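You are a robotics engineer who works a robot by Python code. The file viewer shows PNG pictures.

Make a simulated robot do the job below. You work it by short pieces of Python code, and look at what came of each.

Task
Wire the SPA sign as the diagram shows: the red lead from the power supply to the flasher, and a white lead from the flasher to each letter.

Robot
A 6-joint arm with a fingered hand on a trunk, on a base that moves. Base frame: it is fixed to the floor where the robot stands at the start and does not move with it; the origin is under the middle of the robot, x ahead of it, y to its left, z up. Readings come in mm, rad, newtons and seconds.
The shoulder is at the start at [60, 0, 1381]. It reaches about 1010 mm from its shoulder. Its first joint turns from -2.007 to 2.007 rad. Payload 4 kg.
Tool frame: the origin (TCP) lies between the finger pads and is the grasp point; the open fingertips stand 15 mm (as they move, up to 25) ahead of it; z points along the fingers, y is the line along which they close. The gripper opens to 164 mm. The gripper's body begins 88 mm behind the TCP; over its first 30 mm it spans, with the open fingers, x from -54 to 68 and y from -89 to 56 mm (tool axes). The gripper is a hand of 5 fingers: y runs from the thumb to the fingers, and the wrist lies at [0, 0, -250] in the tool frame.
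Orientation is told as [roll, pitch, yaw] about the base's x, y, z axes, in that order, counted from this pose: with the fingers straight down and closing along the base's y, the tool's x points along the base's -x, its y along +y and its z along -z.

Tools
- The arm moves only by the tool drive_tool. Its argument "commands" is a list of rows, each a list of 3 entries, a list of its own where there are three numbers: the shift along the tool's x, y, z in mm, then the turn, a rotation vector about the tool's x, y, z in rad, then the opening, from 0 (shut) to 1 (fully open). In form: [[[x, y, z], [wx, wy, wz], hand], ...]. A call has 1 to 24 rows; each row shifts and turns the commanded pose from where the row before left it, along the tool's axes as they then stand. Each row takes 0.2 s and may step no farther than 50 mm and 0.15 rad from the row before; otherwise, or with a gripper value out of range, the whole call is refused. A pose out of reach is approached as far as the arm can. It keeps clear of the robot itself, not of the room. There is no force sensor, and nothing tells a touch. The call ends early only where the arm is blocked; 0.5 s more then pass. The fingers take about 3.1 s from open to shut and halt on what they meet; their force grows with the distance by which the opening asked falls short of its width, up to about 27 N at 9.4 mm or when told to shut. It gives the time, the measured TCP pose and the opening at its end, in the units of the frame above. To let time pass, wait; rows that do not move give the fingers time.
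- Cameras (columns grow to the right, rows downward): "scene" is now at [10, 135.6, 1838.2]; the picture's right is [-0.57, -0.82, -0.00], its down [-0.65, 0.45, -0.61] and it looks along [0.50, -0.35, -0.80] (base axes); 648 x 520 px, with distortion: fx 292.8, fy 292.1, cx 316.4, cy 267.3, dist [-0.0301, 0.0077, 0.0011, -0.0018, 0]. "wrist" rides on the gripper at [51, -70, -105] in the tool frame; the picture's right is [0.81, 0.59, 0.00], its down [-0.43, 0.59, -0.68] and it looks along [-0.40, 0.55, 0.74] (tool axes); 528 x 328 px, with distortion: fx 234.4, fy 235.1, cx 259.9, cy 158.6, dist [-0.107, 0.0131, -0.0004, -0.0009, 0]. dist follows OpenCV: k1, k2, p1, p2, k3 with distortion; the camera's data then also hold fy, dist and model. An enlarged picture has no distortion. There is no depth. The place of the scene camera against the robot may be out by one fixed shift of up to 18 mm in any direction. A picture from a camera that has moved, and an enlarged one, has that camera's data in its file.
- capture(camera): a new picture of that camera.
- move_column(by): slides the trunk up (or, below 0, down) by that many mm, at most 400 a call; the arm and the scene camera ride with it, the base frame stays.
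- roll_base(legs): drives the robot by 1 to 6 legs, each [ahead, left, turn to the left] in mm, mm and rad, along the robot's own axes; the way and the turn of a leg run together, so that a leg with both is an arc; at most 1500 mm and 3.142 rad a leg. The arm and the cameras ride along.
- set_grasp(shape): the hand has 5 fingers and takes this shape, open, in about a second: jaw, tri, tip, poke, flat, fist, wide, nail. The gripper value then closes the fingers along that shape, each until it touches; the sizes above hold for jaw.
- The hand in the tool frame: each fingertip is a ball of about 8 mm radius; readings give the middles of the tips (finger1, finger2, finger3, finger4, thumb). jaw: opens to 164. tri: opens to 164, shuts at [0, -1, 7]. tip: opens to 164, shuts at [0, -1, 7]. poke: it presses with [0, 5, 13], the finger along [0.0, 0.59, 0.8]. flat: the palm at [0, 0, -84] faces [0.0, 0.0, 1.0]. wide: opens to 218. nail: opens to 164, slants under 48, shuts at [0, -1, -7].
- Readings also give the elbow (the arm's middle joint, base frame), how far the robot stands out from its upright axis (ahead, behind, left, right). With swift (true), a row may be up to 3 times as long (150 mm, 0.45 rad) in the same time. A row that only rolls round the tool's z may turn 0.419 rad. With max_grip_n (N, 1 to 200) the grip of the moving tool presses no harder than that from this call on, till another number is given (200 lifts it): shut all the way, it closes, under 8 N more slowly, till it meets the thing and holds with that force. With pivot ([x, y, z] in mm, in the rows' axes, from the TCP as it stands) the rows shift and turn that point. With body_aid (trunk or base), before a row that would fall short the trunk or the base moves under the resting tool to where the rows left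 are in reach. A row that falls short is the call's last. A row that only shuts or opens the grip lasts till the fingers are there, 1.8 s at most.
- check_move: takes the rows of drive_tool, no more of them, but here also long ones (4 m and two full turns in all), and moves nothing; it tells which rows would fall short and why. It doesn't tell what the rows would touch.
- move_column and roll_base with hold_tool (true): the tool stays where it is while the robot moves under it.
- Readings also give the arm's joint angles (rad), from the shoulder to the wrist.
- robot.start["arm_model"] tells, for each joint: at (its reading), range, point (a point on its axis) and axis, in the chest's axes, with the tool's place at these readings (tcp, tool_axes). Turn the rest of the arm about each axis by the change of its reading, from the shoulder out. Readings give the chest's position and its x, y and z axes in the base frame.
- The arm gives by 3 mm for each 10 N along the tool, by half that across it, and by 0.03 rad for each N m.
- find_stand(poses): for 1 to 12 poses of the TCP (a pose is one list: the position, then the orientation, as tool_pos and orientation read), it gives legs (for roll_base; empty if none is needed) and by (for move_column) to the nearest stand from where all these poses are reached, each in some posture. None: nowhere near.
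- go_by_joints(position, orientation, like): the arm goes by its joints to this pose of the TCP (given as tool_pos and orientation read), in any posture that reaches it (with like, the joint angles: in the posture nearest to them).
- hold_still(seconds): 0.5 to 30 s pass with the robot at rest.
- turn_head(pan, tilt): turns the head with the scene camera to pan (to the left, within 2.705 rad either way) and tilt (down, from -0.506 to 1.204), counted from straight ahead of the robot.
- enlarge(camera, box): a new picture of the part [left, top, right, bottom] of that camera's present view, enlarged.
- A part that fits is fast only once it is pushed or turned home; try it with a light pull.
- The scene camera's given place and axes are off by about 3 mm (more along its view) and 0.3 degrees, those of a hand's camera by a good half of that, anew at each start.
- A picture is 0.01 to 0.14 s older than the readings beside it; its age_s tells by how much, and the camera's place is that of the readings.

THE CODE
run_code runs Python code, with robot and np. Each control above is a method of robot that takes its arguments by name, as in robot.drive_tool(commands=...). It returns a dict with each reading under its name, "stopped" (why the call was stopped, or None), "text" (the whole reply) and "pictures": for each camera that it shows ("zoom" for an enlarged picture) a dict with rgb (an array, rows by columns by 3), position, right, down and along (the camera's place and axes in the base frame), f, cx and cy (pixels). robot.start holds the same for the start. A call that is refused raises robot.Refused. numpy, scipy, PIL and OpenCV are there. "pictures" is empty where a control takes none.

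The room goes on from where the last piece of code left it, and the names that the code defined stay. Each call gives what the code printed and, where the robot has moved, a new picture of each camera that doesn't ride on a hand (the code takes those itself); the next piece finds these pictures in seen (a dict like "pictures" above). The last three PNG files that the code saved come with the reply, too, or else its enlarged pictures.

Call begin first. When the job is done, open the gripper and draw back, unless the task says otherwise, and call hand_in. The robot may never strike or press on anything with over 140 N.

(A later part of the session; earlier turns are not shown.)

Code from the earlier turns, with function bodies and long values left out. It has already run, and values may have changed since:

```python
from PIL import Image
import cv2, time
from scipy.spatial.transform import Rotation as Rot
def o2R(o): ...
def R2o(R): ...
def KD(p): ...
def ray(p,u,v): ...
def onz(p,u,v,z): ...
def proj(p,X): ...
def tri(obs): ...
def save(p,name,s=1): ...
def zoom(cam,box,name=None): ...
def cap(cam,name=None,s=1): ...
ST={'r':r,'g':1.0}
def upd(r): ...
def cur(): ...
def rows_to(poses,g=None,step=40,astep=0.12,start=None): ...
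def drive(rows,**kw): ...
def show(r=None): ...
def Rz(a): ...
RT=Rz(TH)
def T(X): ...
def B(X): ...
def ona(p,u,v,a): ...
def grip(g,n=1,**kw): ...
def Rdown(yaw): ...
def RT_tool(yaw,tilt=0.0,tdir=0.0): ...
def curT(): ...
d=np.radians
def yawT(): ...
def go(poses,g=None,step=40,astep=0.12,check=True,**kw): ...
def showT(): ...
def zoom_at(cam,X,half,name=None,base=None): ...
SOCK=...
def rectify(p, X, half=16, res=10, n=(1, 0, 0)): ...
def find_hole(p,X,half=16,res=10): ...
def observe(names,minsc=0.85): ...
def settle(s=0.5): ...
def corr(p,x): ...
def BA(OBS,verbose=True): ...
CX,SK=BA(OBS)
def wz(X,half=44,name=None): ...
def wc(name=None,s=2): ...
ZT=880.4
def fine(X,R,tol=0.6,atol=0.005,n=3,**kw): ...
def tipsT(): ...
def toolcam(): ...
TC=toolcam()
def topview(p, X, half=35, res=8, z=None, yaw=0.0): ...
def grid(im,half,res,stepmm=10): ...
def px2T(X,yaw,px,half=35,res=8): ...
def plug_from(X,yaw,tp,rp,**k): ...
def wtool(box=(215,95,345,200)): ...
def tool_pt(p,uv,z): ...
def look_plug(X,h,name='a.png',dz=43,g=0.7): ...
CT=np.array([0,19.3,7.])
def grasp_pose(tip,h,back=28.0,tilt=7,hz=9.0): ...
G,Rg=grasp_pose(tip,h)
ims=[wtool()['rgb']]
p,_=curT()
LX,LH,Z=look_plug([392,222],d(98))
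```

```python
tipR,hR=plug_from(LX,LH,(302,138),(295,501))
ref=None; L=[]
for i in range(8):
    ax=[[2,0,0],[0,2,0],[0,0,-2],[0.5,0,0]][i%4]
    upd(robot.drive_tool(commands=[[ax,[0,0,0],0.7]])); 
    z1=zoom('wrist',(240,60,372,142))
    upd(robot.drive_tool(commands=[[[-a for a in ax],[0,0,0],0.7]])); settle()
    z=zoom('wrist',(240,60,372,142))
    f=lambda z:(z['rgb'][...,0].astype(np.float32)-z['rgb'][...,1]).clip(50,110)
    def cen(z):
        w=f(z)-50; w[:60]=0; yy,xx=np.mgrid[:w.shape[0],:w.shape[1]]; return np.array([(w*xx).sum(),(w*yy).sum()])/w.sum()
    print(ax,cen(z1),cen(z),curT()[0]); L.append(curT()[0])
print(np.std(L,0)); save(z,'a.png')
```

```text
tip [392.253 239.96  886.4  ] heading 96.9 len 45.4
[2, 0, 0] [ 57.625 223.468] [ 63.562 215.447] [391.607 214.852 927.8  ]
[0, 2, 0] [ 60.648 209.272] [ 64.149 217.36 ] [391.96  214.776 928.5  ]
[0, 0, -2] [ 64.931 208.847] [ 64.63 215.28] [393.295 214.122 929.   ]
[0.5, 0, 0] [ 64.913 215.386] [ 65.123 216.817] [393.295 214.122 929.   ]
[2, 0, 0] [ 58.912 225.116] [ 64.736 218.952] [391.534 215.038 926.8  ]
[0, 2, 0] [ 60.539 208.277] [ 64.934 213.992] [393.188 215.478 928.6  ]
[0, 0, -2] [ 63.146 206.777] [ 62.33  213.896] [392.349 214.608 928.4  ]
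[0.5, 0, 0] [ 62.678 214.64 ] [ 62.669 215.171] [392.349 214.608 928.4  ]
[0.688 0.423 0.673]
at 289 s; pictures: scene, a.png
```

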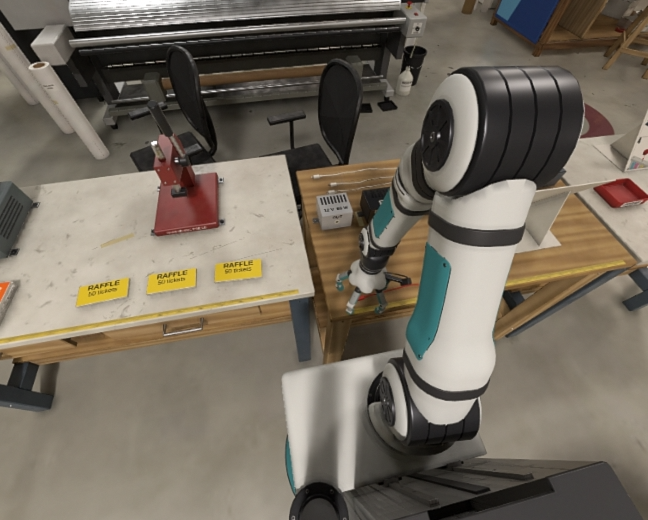

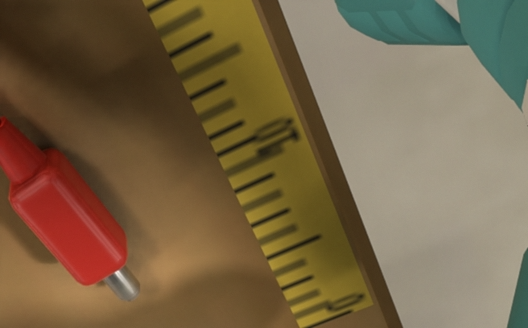

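```python
a_=d(-54); 
_right=np.array([np.cos(d(36)),np.sin(d(36)),0]); _al=np.array([-0.398,0.548,0.736]); _al-=_right*(_al@_right); _al/=np.linalg.norm(_al)
TCN=corr({'position':np.array([50.9,-70.06,-105.]),'right':_right,'along':_al,'down':np.cross(_al,_right)},CX)
print(TCN)
E={'p':B(np.mean(L,0)),'R':o2R(ST['r']['orientation']),'P':0.1,'Q':0.002**2,'last':None}
def meas(r):
    key=tuple(r['tool_pos'])+tuple(r['orientation'])
    if key==E['last']: return
    E['last']=key
    m=np.array(r['tool_pos'],float); Rm=o2R(r['orientation'])
    e=m-E['p']; w=Rot.from_matrix(E['R'].T@Rm).as_rotvec()
    E['inn']=T(e)
    if np.linalg.norm(e)>3.0: E['P']+=4
    if np.linalg.norm(w)>0.01: E['Q']+=1e-4
    k=E['P']/(E['P']+0.36); E['p']=E['p']+k*e; E['P']*=1-k
    k=E['Q']/(E['Q']+0.002**2); E['R']=E['R']@Rot.from_rotvec(k*w).as_matrix(); E['Q']*=1-k
def upd(r):
    if 'tool_pos' in r: ST['r']=r; meas(r)
    return r
def cur(): return E['p'].copy(),E['R'].copy()
def resync(): 
    E['P']=100; E['Q']=1; E['last']=None; meas(ST['r'])
def drive(rows,**kw):
    for i in range(0,len(rows),24):
        rr=rows[i:i+24]
        r=robot.drive_tool(commands=rr,**kw)
        dist=ang=0
        for s,w,g in rr:
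            E['p']=E['p']+E['R']@np.array(s); E['R']=E['R']@Rot.from_rotvec(w).as_matrix(); dist+=np.linalg.norm(s); ang+=np.linalg.norm(w)
        E['P']+=(0.15+0.006*dist+1.0*ang)**2; E['Q']+=(0.0004+0.00002*dist+0.01*ang)**2
        upd(r); ST['g']=rr[-1][2]
        if r['stopped']:
            print('STOPPED',r['stopped']); resync(); break
    return r
def wcam(p):
    q=dict(p); P_,R=cur()
    q['position']=P_+R@TCN['position']
    for k in ('right','down','along'): q[k]=R@TCN[k]
    return q
def wz(X,half=44,name=None):
    base=wcam(dict(TC,rgb=np.zeros((328,528,3),np.uint8)))
    return wcam(zoom_at('wrist',X,half,name,base=base))
def wc(name=None,s=2): return wcam(cap('wrist',name,s))
def wtool(box=(215,95,345,200)): return wcam(zoom('wrist',box))
def dither(n=2):
    for i in range(n):
        drive([[[0,0,-1.5],[0,0,0],ST['g']]]); drive([[[0,0,1.5],[0,0,0],ST['g']]])
def fine(X,R,tol=0.35,atol=0.004,n=3,**kw):
    for i in range(n):
        p,Rc=cur()
        e=np.linalg.norm(B(X)-p); ea=np.linalg.norm(Rot.from_matrix(Rc.T@R).as_rotvec())
        if e<tol and ea<atol: break
        go([(X,R)],check=False,**kw); settle()
Z=wz(LX,70); Image.fromarray(grid(topview(Z,LX,yaw=LH),35,8)).save('a.png')
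```

```text
{'position': array([  51.793,  -71.756, -105.479]), 'right': array([ 0.809,  0.587, -0.002]), 'along': array([-0.396,  0.548,  0.737]), 'down': array([-0.434,  0.596, -0.676])}
at 289 s; pictures: a.png
```

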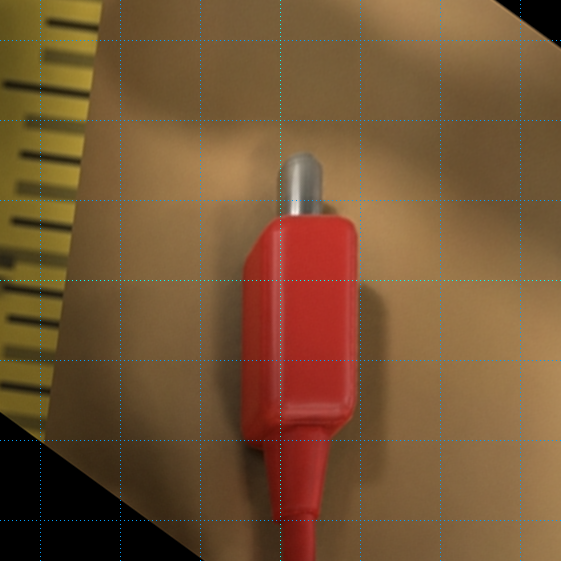

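```python
tip,h=plug_from(LX,LH,(302,153),(295,517))
G,Rg=grasp_pose(tip,h,back=31.5)
go([(G+[0,0,22],Rg)],g=0.27); grip(0.27,2); settle(); dither(1); fine(G+[0,0,22],Rg)
go([(G+[0,0,4],Rg)],step=8); settle(); fine(G+[0,0,4],Rg); go([(G,Rg)]); settle(); showT(); print(G,E['inn'])
def plan_tool(name='b.png',z=None):
    p,R=curT(); C=p+R@CT; hh=yawT()
    X=np.array([C[0],C[1],ZT+6 if z is None else z])
    Z=wtool(); im=grid(topview(Z,X,half=40,yaw=hh),40,8); Image.fromarray(im).save(name); return Z
Z=plan_tool(); save(Z,'a.png')
```

```text
tip [392.514 238.103 886.4  ] heading 96.9 len 45.5
T [398.268 189.168 898.893] z [ 0.014 -0.121 -0.993] yaw 96.9 w 43.6 q [0.108, 0.476, 0.0, 2.41, -0.487, 0.257, -1.319] t 298.0
[398.496 188.661 898.7  ] [-0.424  0.941  0.38 ]
at 298 s; pictures: scene, b.png, a.png
```

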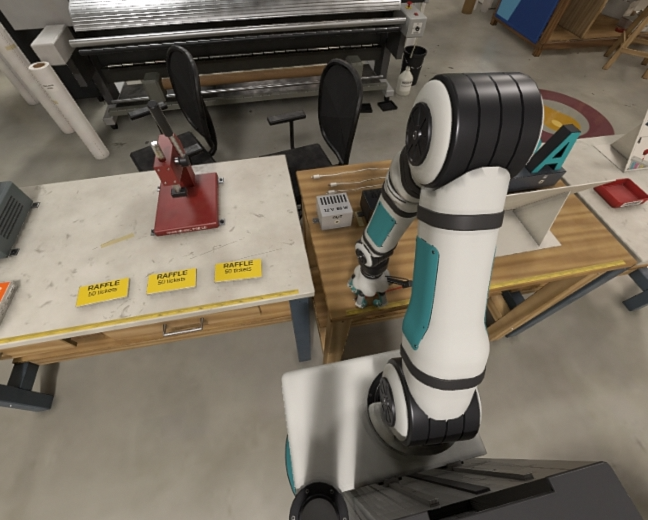

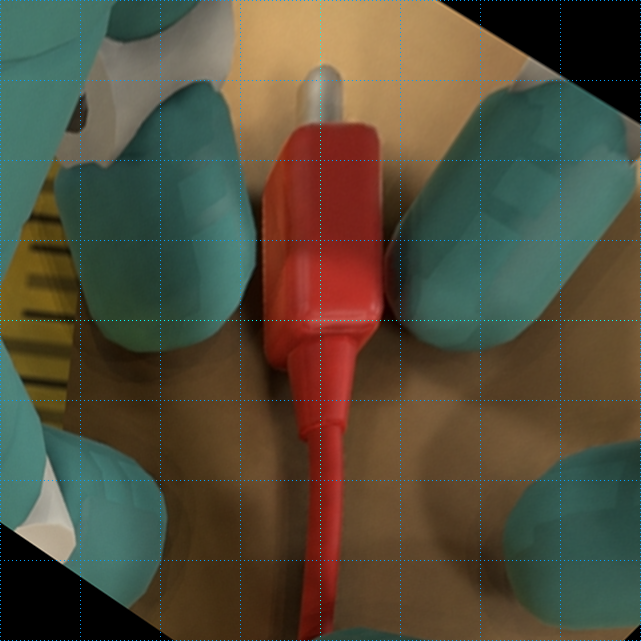

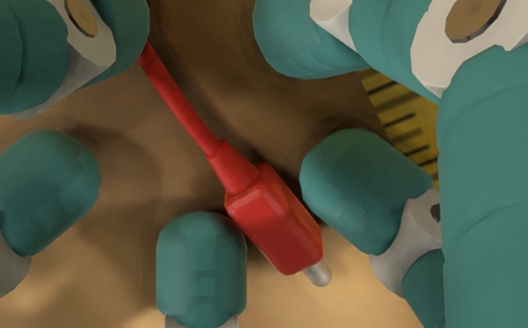

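```python
grip(0.14,3); settle(); print(ST['r']['fingertips'])
Z=plan_tool('a.png')
p,_=curT()
go([(p+[0,0,30],Rg)],step=8); settle(); showT(); print(ST['r']['fingertips'])
Z=plan_tool('b.png',z=ZT+36); save(Z,'c.png')
```

```text
[[18.0, -5.7, 5.9], [13.1, 17.8, 6.8], [-11.8, 17.5, 7.5], [-18.3, -6.3, 6.6], [-0.6, -19.3, 7.2]]
T [397.698 188.696 928.832] z [ 0.014 -0.121 -0.993] yaw 96.9 w 23.1 q [0.112, 0.379, 0.0, 2.429, -0.379, 0.326, -1.435] t 302.5
[[18.0, -5.7, 5.9], [11.5, 15.6, 6.3], [-11.5, 15.9, 6.9], [-18.3, -6.3, 6.6], [-0.3, -20.3, 7.5]]
at 303 s; pictures: scene, a.png, b.png, c.png
```

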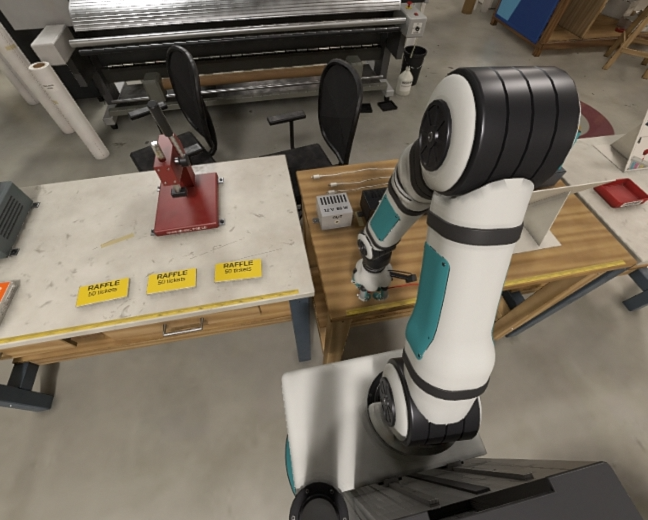

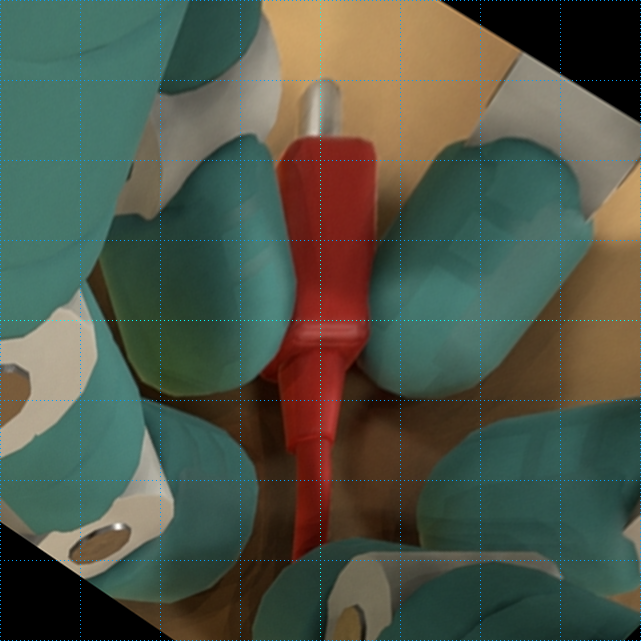

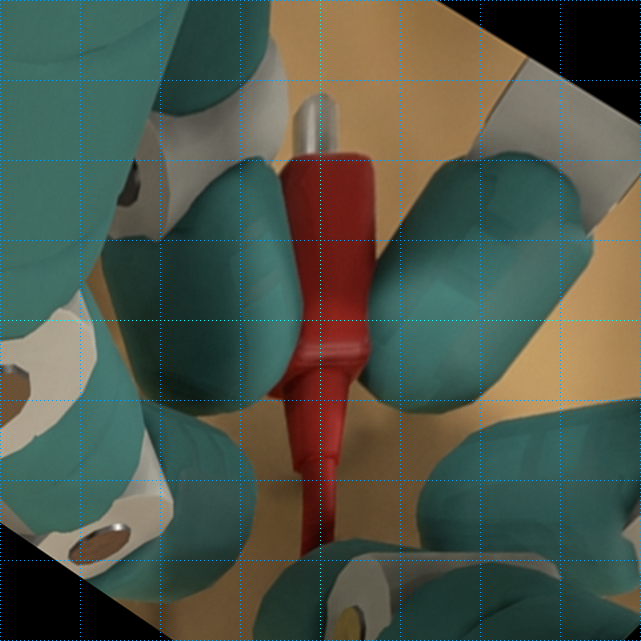

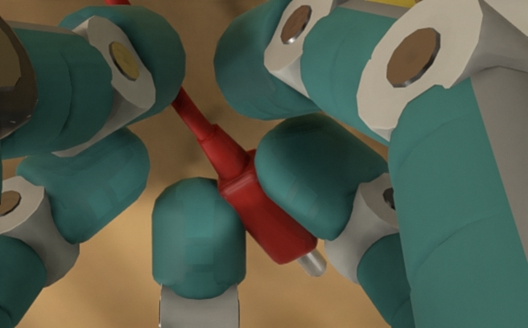

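```python
p,R=curT()
Tt=R.T@(px2T(list((p+R@CT)[:2])+[ZT+36],yawT(),(317,97),half=40)-p); print(Tt)
def pose_tip(X,yaw=0,tilt=8,T_=None):
    R=RT_tool(d(yaw),d(tilt),d(yaw))
    return np.array(X,float)-RT.T@R@(Tt if T_ is None else T_),R
S=SOCK['OUT']
go([pose_tip([470,235,935],70,-2),pose_tip([560,235,935],35,3),pose_tip([640,230,925],0,8)],step=15,astep=0.06); settle(); showT(); print(ST['r']['fingertips'])
save(wtool(),'a.png'); wc('b.png')
```

```text
[ 0.375 47.349  6.715]
T [592.021 229.406 924.779] z [ 0.14   0.002 -0.99 ] yaw -0.0 w 23.1 q [0.056, 0.649, 0.0, 1.916, 0.021, 0.433, -0.063] t 310.4
[[18.0, -5.7, 5.9], [11.3, 15.8, 6.4], [-12.3, 16.3, 6.5], [-18.3, -6.3, 6.6], [-0.5, -20.3, 6.8]]
at 311 s; pictures: scene, a.png, b.png
```

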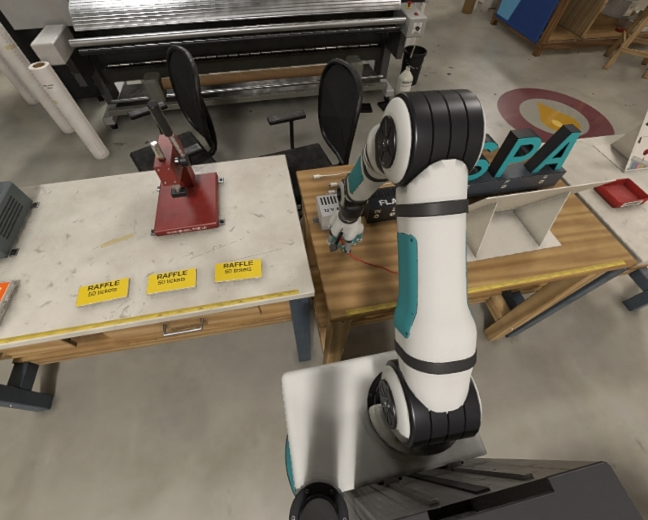

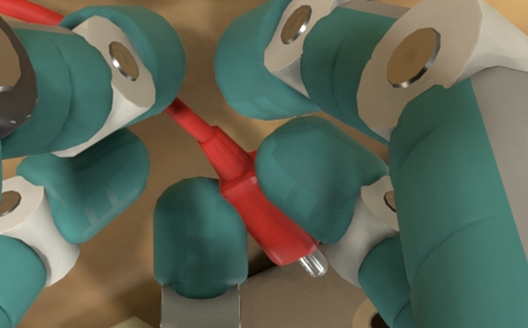

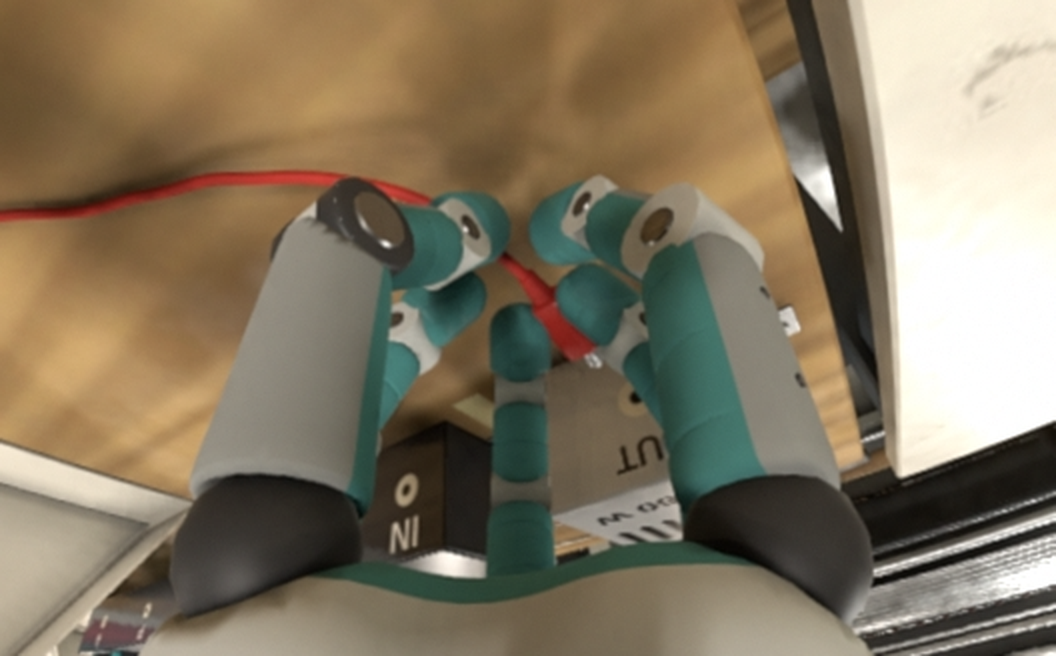

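```python
def tipT(T_=None):
    p,R=curT(); return p+R@(Tt if T_ is None else T_)
def sock_view(k,name='a.png',box=(272,150,338,191),rname='b.png'):
    Z=wcam(zoom('wrist',box)); S=SOCK[k]
    Y,sc,im,uv=find_hole(Z,S)
    v=Z['rgb'].copy()
    for X,c in [(B(tipT()),(0,255,0)),(B(S),(0,255,255))]:
        u=proj(Z,X)[0]; cv2.drawMarker(v,(int(round(u[0])),int(round(u[1]))),c,cv2.MARKER_CROSS,14,1)
    Image.fromarray(v).resize((1056,656),Image.LANCZOS).save(name)
    if rname: Image.fromarray(grid(rectify(Z,S,16,16),16,16,4)).save(rname)
    print('hole',Y,round(sc,2),'tip',tipT(),'inn',E['inn'])
    return Z,Y
X,R=pose_tip(S+[-9,0,0]); go([(X,R)],step=10); settle(); dither(1); fine(X,R); showT()
Z,Y=sock_view('OUT')
Zs=zoom_at('scene',S+[-20,-8,-11],54,'c.png')
```

```text
T [628.636 226.608 916.091] z [ 0.138 -0.    -0.99 ] yaw -0.0 w 23.0 q [0.058, 0.733, 0.0, 1.78, 0.017, 0.49, -0.063] t 317.0
hole [685.009 231.256 924.908] 0.28 tip [676.459 226.953 915.982] inn [ 1.124 -0.931  0.249]
at 317 s; pictures: scene, a.png, b.png, c.png
```

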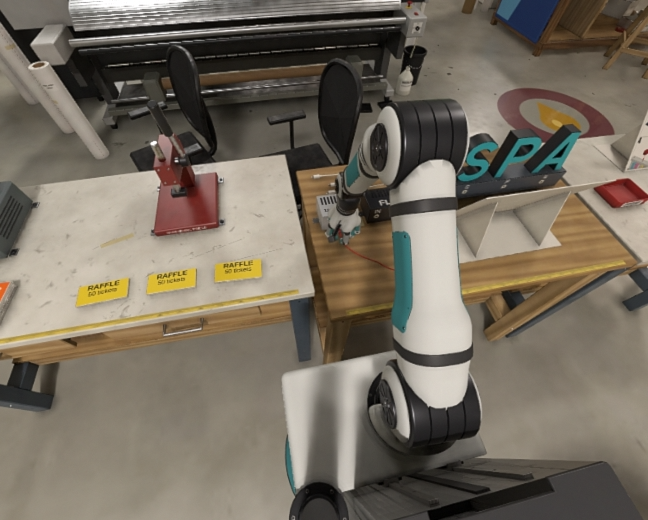

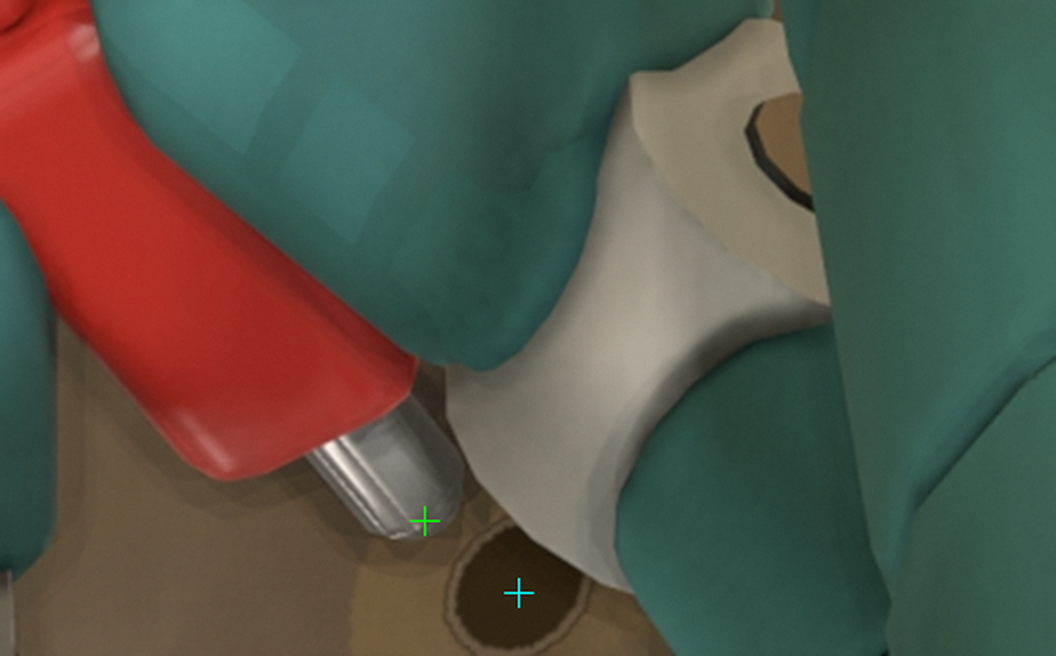

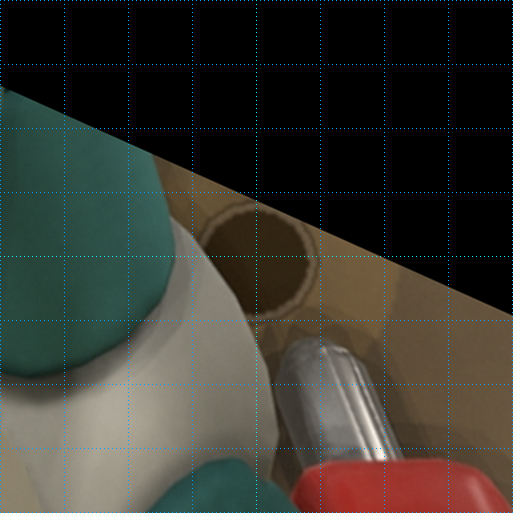

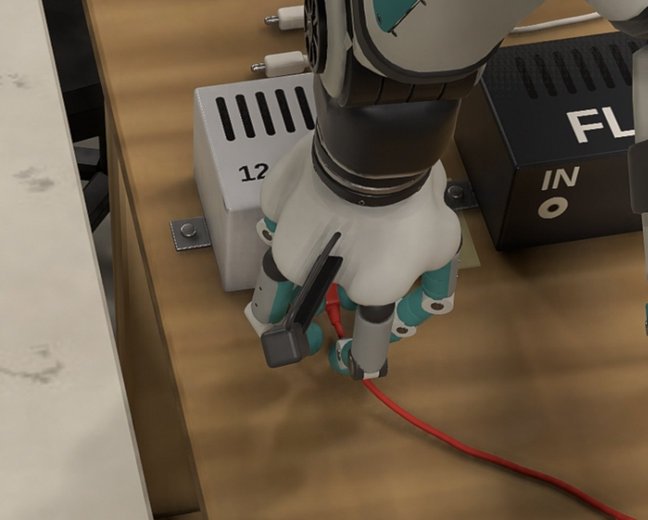

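```python
BOX=(268,152,338,196)
def rel(dv,step=2.0):
    p,R=cur(); go([(T(p)+np.array(dv,float),R)],step=step,check=False); settle()
ims=[]
def snap(k):
    Z=wcam(zoom('wrist',BOX)); v=Z['rgb'].copy()
    for X,c in [(B(tipT()),(0,255,0)),(B(SOCK[k]),(0,255,255))]:
        u=proj(Z,X)[0]; cv2.drawMarker(v,(int(round(u[0])),int(round(u[1]))),c,cv2.MARKER_CROSS,14,1)
    print('tip-sock',tipT()-SOCK[k],'inn',E['inn'],ST['r']['fingertips'][1:3]); return v
def sheet(ims,name='a.png',n=2):
    ims=list(ims)+[ims[0]*0]*((-len(ims))%n)
    Image.fromarray(np.vstack([np.hstack(ims[i:i+n]) for i in range(0,len(ims),n)])).save(name)
rel(S+[-2,0.2,0.2]-tipT()); ims.append(snap('OUT'))
rel([2.5,0,0.2]); ims.append(snap('OUT'))
rel([2.5,0,0.3]); ims.append(snap('OUT'))
sheet(ims)
```

```text
tip-sock [-2.164  0.139 -0.053] inn [-0.794 -0.23  -1.117] [[11.2, 16.1, 6.2], [-11.6, 16.0, 7.0]]
tip-sock [0.229 0.362 0.03 ] inn [-0.422  0.512 -0.245] [[12.0, 16.2, 6.4], [-11.3, 16.6, 7.5]]
tip-sock [2.305 0.323 0.19 ] inn [-0.661 -0.253 -0.339] [[10.8, 14.5, 6.2], [-11.1, 15.7, 6.9]]
at 322 s; pictures: scene, a.png
```

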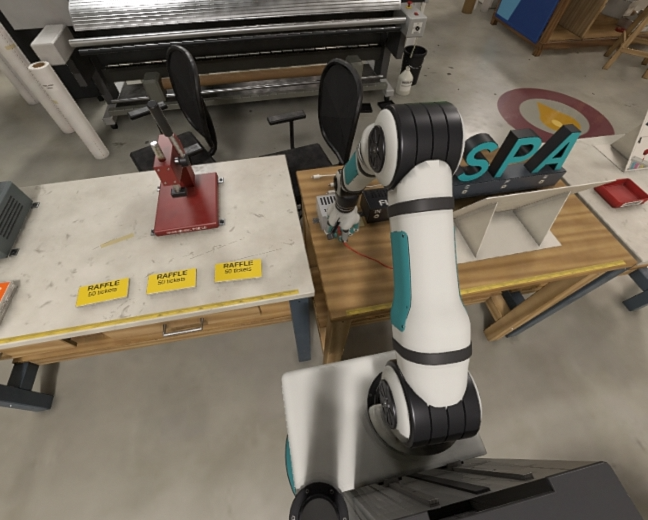

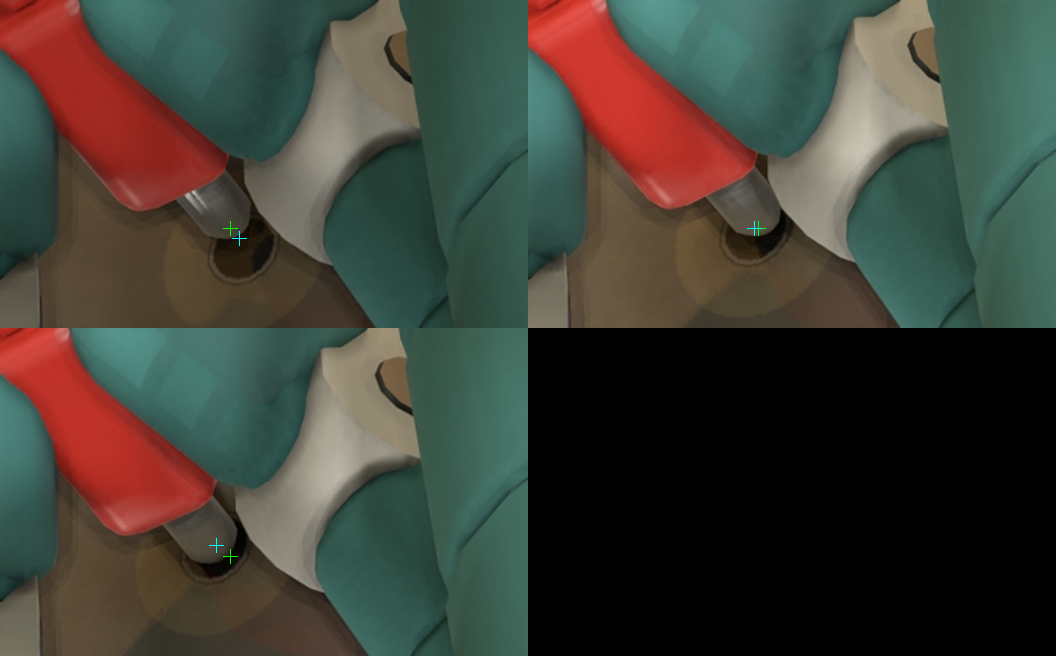

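```python
ims=[]
rel([0,0,1.2]); ims.append(snap('OUT'))
rel([1,0,1.2]); ims.append(snap('OUT'))
rel([1,0,1.5]); ims.append(snap('OUT'))
rel([1,0,1.5]); ims.append(snap('OUT'))
sheet(ims)
```

```text
tip-sock [2.581 0.374 1.35 ] inn [ 0.724  0.226 -0.066] [[10.8, 15.8, 6.2], [-11.1, 15.7, 6.9]]
tip-sock [3.671 0.445 2.57 ] inn [0.287 0.219 0.136] [[11.0, 16.6, 6.0], [-10.8, 16.0, 5.9]]
tip-sock [4.65  0.246 3.711] inn [ 0.002 -0.479 -0.901] [[10.7, 16.4, 5.5], [-10.5, 16.7, 5.9]]
tip-sock [5.544 0.148 5.088] inn [-0.198 -0.281 -0.455] [[11.0, 15.7, 6.6], [-10.2, 14.9, 6.9]]
at 326 s; pictures: scene, a.png
```

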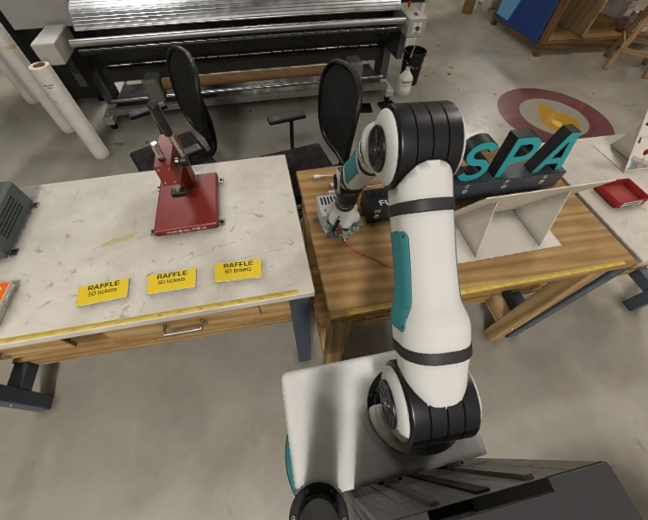

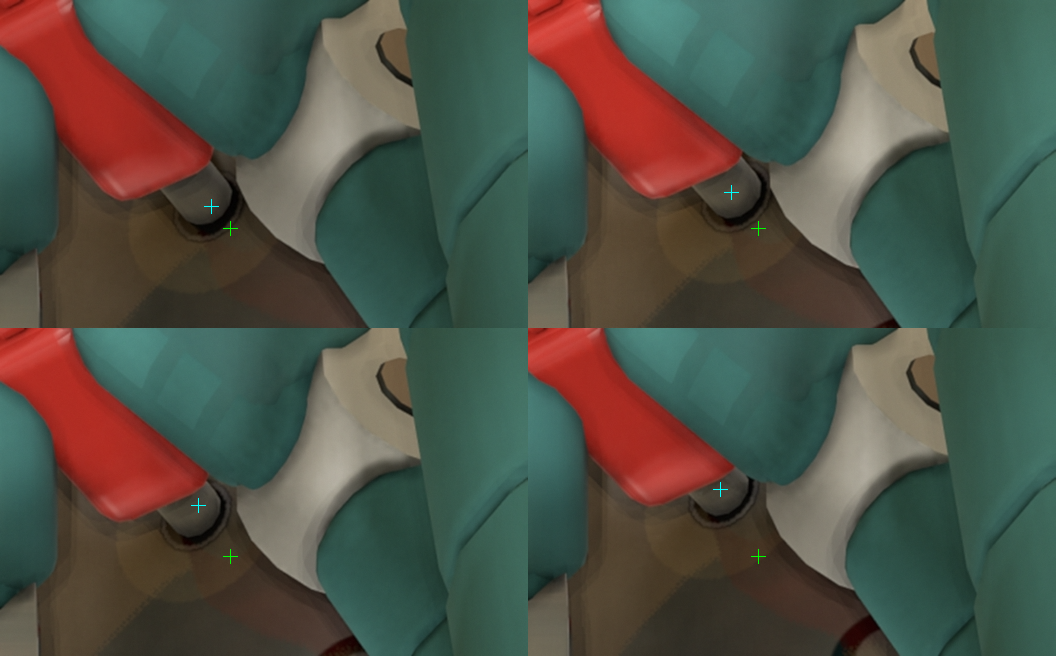

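```python
BOX=(250,128,338,183)
ims=[]
rel([1,0,1.7]); ims.append(snap('OUT'))
rel([1,0,1.5]); ims.append(snap('OUT'))
rel([1.5,0,0.5]); ims.append(snap('OUT'))
rel([1.5,0,0.0]); ims.append(snap('OUT'))
sheet(ims)
Zs=zoom_at('scene',S+[-20,-8,-11],54,'c.png')
```

```text
tip-sock [6.506 0.053 6.952] inn [-0.203 -0.5    0.717] [[10.9, 15.5, 5.9], [-10.2, 16.0, 5.5]]
tip-sock [ 7.02  -0.141  9.038] inn [-1.11  -0.503  1.257] [[11.0, 15.3, 6.3], [-10.9, 15.7, 7.1]]
tip-sock [ 7.878 -0.291  9.639] inn [-1.591 -0.368  0.296] [[11.2, 14.7, 5.4], [-11.7, 15.6, 5.6]]
tip-sock [ 9.042 -0.021  9.944] inn [-0.822  0.704  0.769] [[11.2, 14.7, 5.4], [-12.1, 15.1, 7.4]]
at 331 s; pictures: scene, a.png, c.png
```

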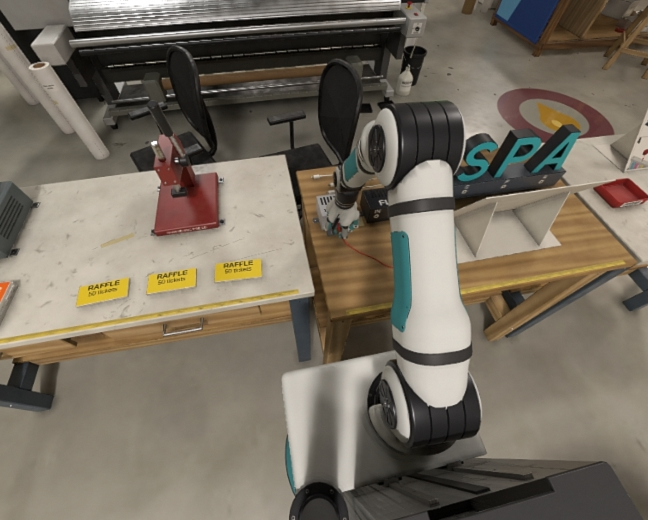

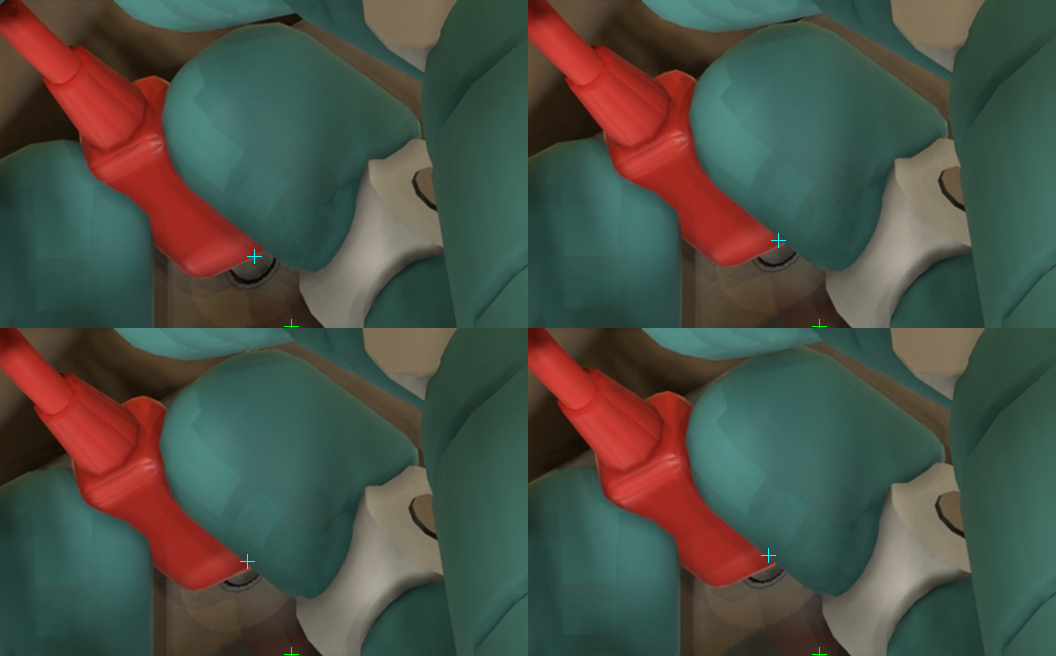

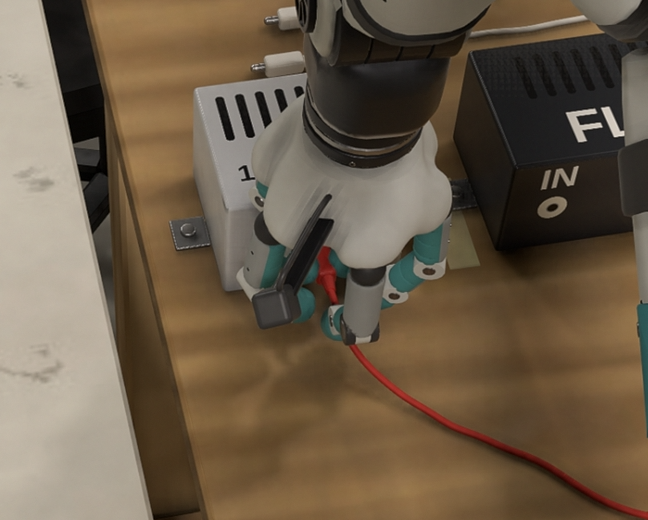

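```python
def plug_edges(front,R=np.eye(3),w=5.6,Lb=26):
    # front: centre of body's front face (table frame); R columns: axis,left,up
    c=[np.array([x,y,z]) for x in (0,-Lb) for y in (-w,w) for z in (-w,w)]
    ed=[(0,1),(1,3),(3,2),(2,0),(4,5),(5,7),(7,6),(6,4),(0,4),(1,5),(2,6),(3,7)]
    return [(B(front+R@c[i]),B(front+R@c[j])) for i,j in ed]
def overlay(Z,edges,col=(0,255,0),s=2,im=None):
    v=cv2.resize(Z['rgb'],None,fx=s,fy=s,interpolation=cv2.INTER_CUBIC) if im is None else im
    for a,b in edges:
        u=(proj(Z,[a,b])+0.5)*s-0.5
        cv2.line(v,tuple(int(round(x)) for x in u[0]),tuple(int(round(x)) for x in u[1]),col,1,cv2.LINE_AA)
    return v
def circ(X,r,n=24):
    pts=[B(np.array(X)+[0,r*np.cos(t),r*np.sin(t)]) for t in np.linspace(0,2*np.pi,n+1)]
    return list(zip(pts[:-1],pts[1:]))
Z=wcam(zoom('wrist',(240,122,338,183)))
v=overlay(Z,plug_edges(S+[0,0,0]),(0,255,0))
v=overlay(Z,plug_edges(S+[-4,0,0]),(255,255,0),im=v)
v=overlay(Z,circ(S,4)+circ(S,9),(0,255,255),im=v)
Image.fromarray(v).save('a.png')
```

```text
at 331 s; pictures: a.png
```

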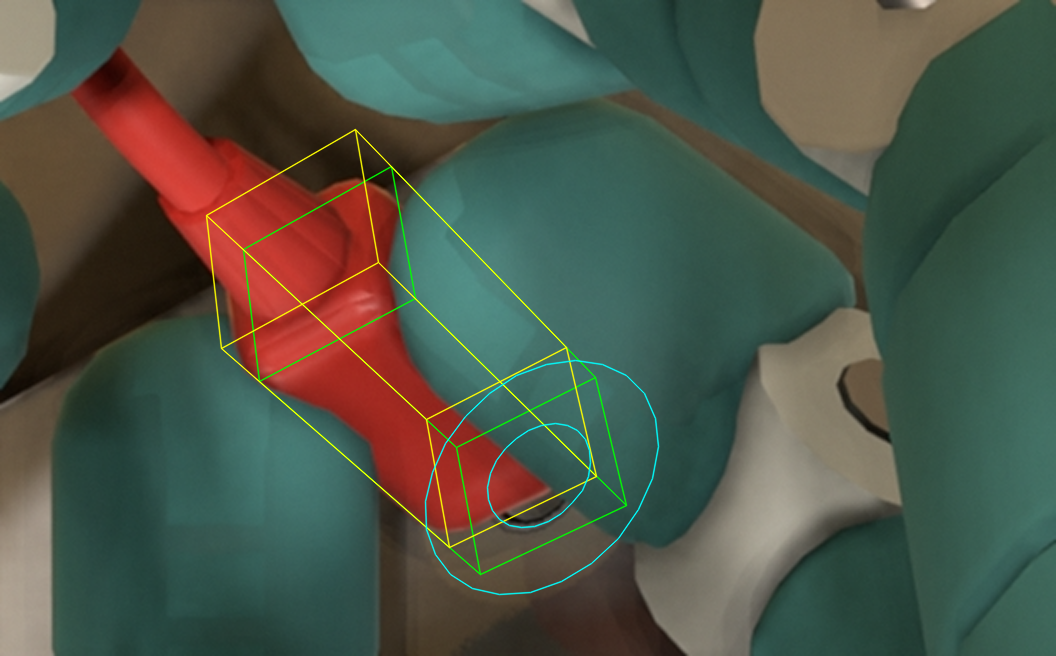

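```python
BOX=(240,122,338,183)
def snap(k,dx=0):
    Z=wcam(zoom('wrist',BOX)); S=SOCK[k]
    v=overlay(Z,plug_edges(S+[dx,0,0]),(0,255,0),s=1); v=overlay(Z,circ(S,4)+circ(S,9),(0,255,255),s=1,im=v)
    print('tip-sock',tipT()-S,'inn',E['inn'],ST['r']['fingertips'][1:3]); return v
ims=[]
rel([0,0,-1.5]); ims.append(snap('OUT'))
rel([0.5,-0.5,-1.2]); ims.append(snap('OUT'))
rel([1.5,0,0]); ims.append(snap('OUT'))
rel([1.5,0,0]); ims.append(snap('OUT'))
sheet(ims)
```

```text
tip-sock [8.854 0.207 9.094] inn [-0.487  0.511  1.484] [[11.2, 14.7, 5.4], [-12.1, 15.1, 7.4]]
tip-sock [ 8.894 -0.457  8.258] inn [-1.376 -0.397  0.556] [[12.7, 16.2, 6.9], [-11.0, 15.7, 6.7]]
tip-sock [ 9.616 -0.557  8.434] inn [-1.991 -0.505  0.301] [[10.3, 15.8, 6.0], [-11.3, 16.1, 6.8]]
tip-sock [10.42  -0.307  8.94 ] inn [-1.292  1.323  0.026] [[10.9, 16.3, 7.0], [-10.9, 14.3, 7.2]]
at 335 s; pictures: scene, a.png
```

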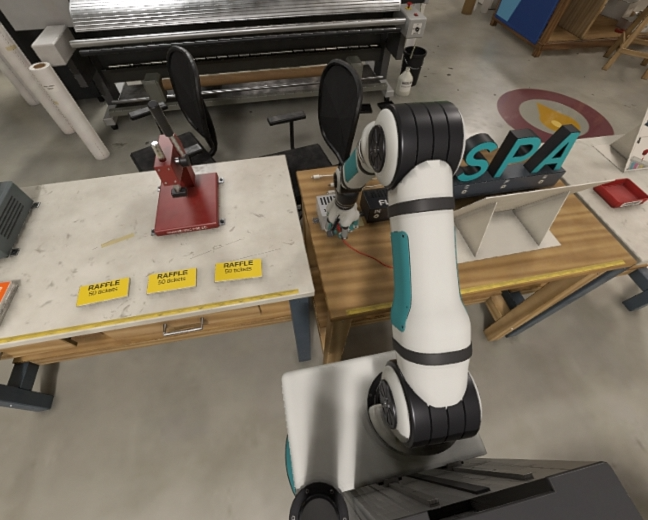

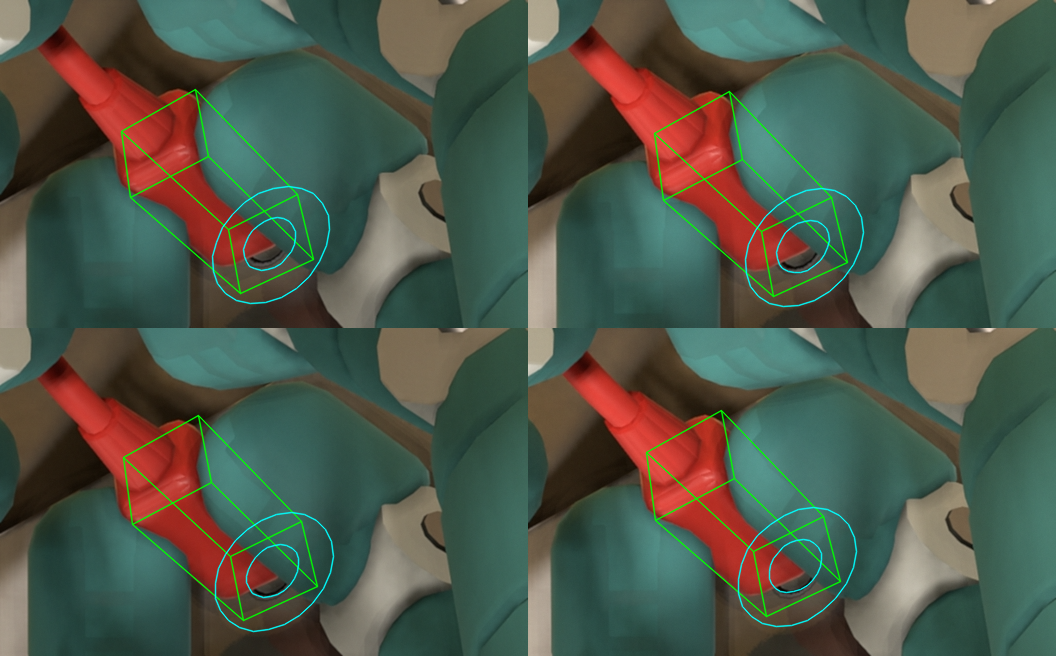

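```python
ims=[]
e0=E['p'].copy()
rel([-5.5,0,1.5]); resync(); ims.append(snap('OUT'))
PT=np.array([0,15.7,7.])
def pitch_about(deg,pt=PT,step=2.5):
    p,R=curT(); C=p+R@pt; n=int(np.ceil(abs(deg)/step)); poses=[]
    for i in range(1,n+1):
        R1=R@Rot.from_rotvec([-d(deg)*i/n,0,0]).as_matrix()
        poses.append((C-R1@pt,RT@R1))
    go(poses,check=False); settle()
p,R=curT(); print((R@Rot.from_rotvec([-d(10),0,0]).as_matrix())[:,2])
```

```text
tip-sock [7.098 0.346 8.739] inn [ 1.525  0.561 -0.886] [[10.3, 16.3, 7.3], [-11.5, 16.7, 6.7]]
[ 0.315 -0.001 -0.949]
at 337 s; pictures: scene, 654_zoom.png
```

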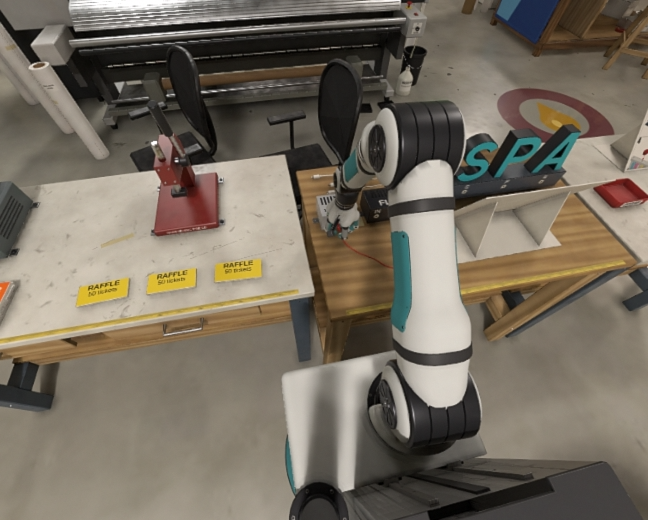

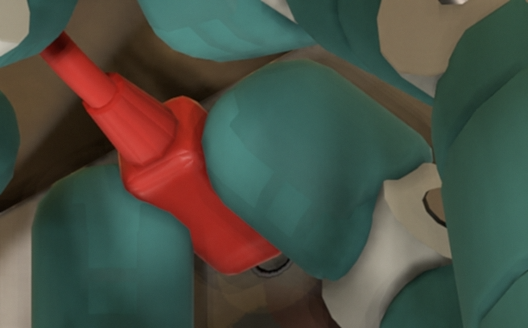

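```python
def pinchT():
    p,R=curT(); return p+R@PT
def snap(k,dx=0):
    Z=wcam(zoom('wrist',BOX)); S=SOCK[k]
    v=overlay(Z,plug_edges(S+[dx,0,0]),(0,255,0),s=1); v=overlay(Z,circ(S,4)+circ(S,9),(0,255,255),s=1,im=v)
    print('pinch-sock',pinchT()-S,'inn',E['inn'],ST['r']['fingertips'][1:3]); return v
ims=[snap('OUT')]
pitch_about(5); ims.append(snap('OUT'))
pitch_about(5); ims.append(snap('OUT')); showT()
sheet(ims)
```

```text
pinch-sock [-24.172  -0.095   3.854] inn [ 1.525  0.561 -0.886] [[10.3, 16.3, 7.3], [-11.5, 16.7, 6.7]]
pinch-sock [-22.585   0.217   3.267] inn [ 1.051 -0.009 -0.297] [[9.9, 16.6, 7.4], [-11.4, 16.2, 6.5]]
pinch-sock [-22.905  -0.717   3.975] inn [-0.402 -0.961  0.915] [[11.8, 15.9, 6.3], [-10.1, 16.7, 6.0]]
T [645.013 226.621 921.718] z [ 0.307 -0.001 -0.952] yaw 0.1 w 22.8 q [0.059, 0.695, 0.0, 1.871, 0.059, 0.262, -0.105] t 340.1
at 340 s; pictures: scene, a.png
```

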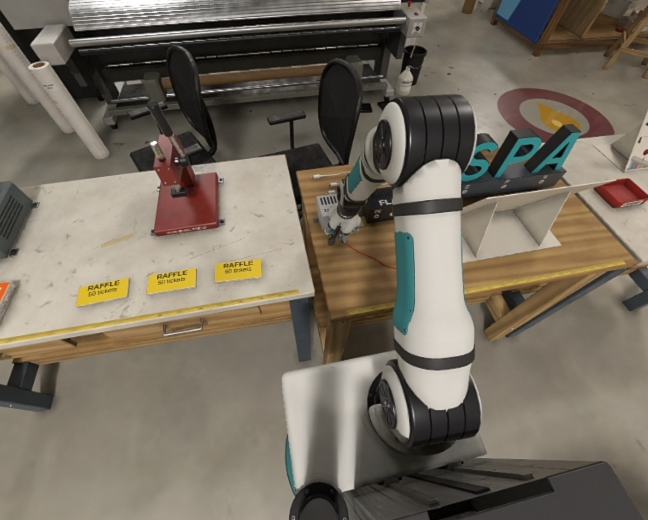

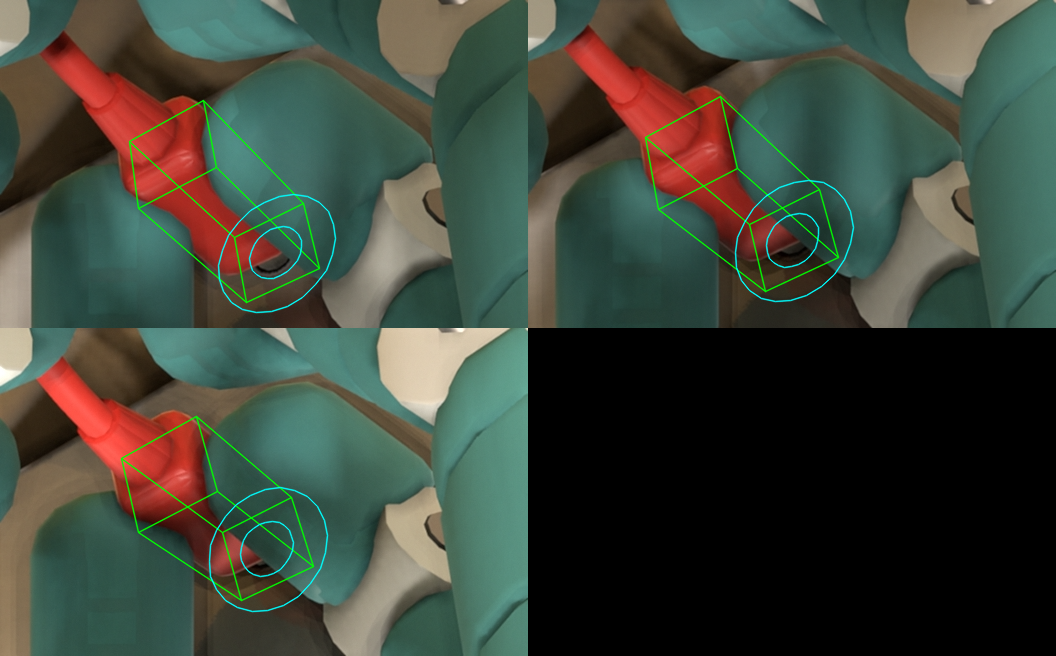

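```python
ims=[]
for i in range(4):
    rel([1.5,0,-0.4 if i<2 else 0]); ims.append(snap('OUT'))
sheet(ims)
```

```text
pinch-sock [-21.44   -1.011   3.454] inn [ 0.139 -0.703 -0.24 ] [[11.0, 14.7, 6.6], [-11.0, 15.2, 5.5]]
pinch-sock [-20.143  -1.032   3.482] inn [-0.468 -0.158  1.053] [[12.4, 14.7, 5.8], [-11.0, 15.2, 5.5]]
pinch-sock [-18.528  -0.931   3.401] inn [ 0.339  0.284 -0.185] [[11.0, 15.1, 6.4], [-10.8, 16.4, 7.5]]
pinch-sock [-17.224  -0.551   3.718] inn [-0.259  0.983  0.766] [[10.8, 15.6, 6.6], [-10.6, 16.8, 6.7]]
at 345 s; pictures: scene, a.png
```

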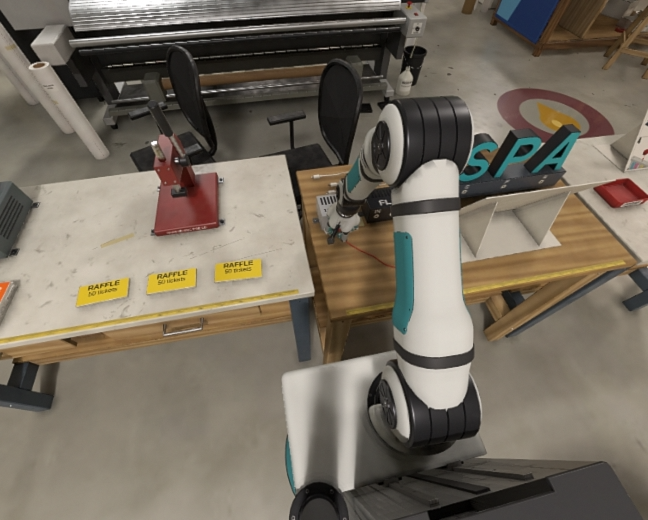

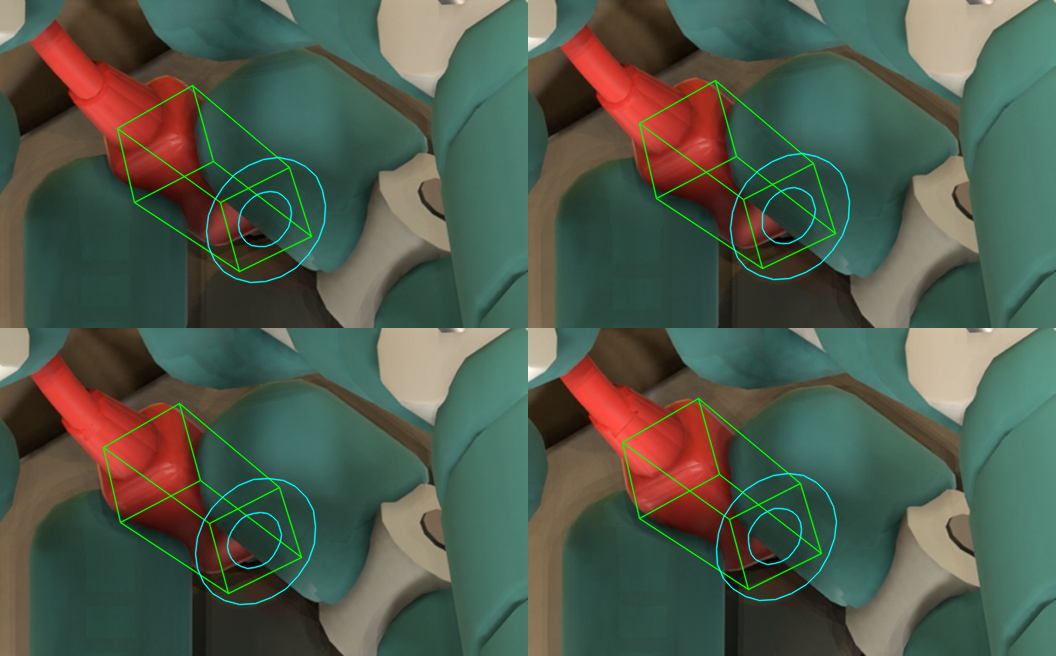

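```python
grip(0.27,3); settle()
rel([-8,0,0],step=4); ims=[snap('OUT')]
rel([-5,0,25],step=8)
go([([660,240,975],RT_tool(d(-40)))],g=0.8); grip(0.8,2); settle(); showT()
Z=wz(S+[-15,0,0],50)
v=overlay(Z,plug_edges(S+[0,0,0]),(0,255,0)); v=overlay(Z,circ(S,4)+circ(S,9),(0,255,255),im=v)
Image.fromarray(v).save('a.png'); save(Z,'b.png',2); sheet(ims,'c.png',1)
```

```text
pinch-sock [-25.986  -0.075   2.491] inn [-0.124  0.717  0.073] [[19.2, 26.5, 6.2], [-17.7, 26.5, 6.7]]
T [658.332 237.926 975.489] z [-0.006 -0.002 -1.   ] yaw -39.7 w 135.5 q [0.033, 0.75, 0.0, 1.545, -0.002, 0.848, 0.668] t 353.1
at 353 s; pictures: scene, a.png, b.png, c.png
```

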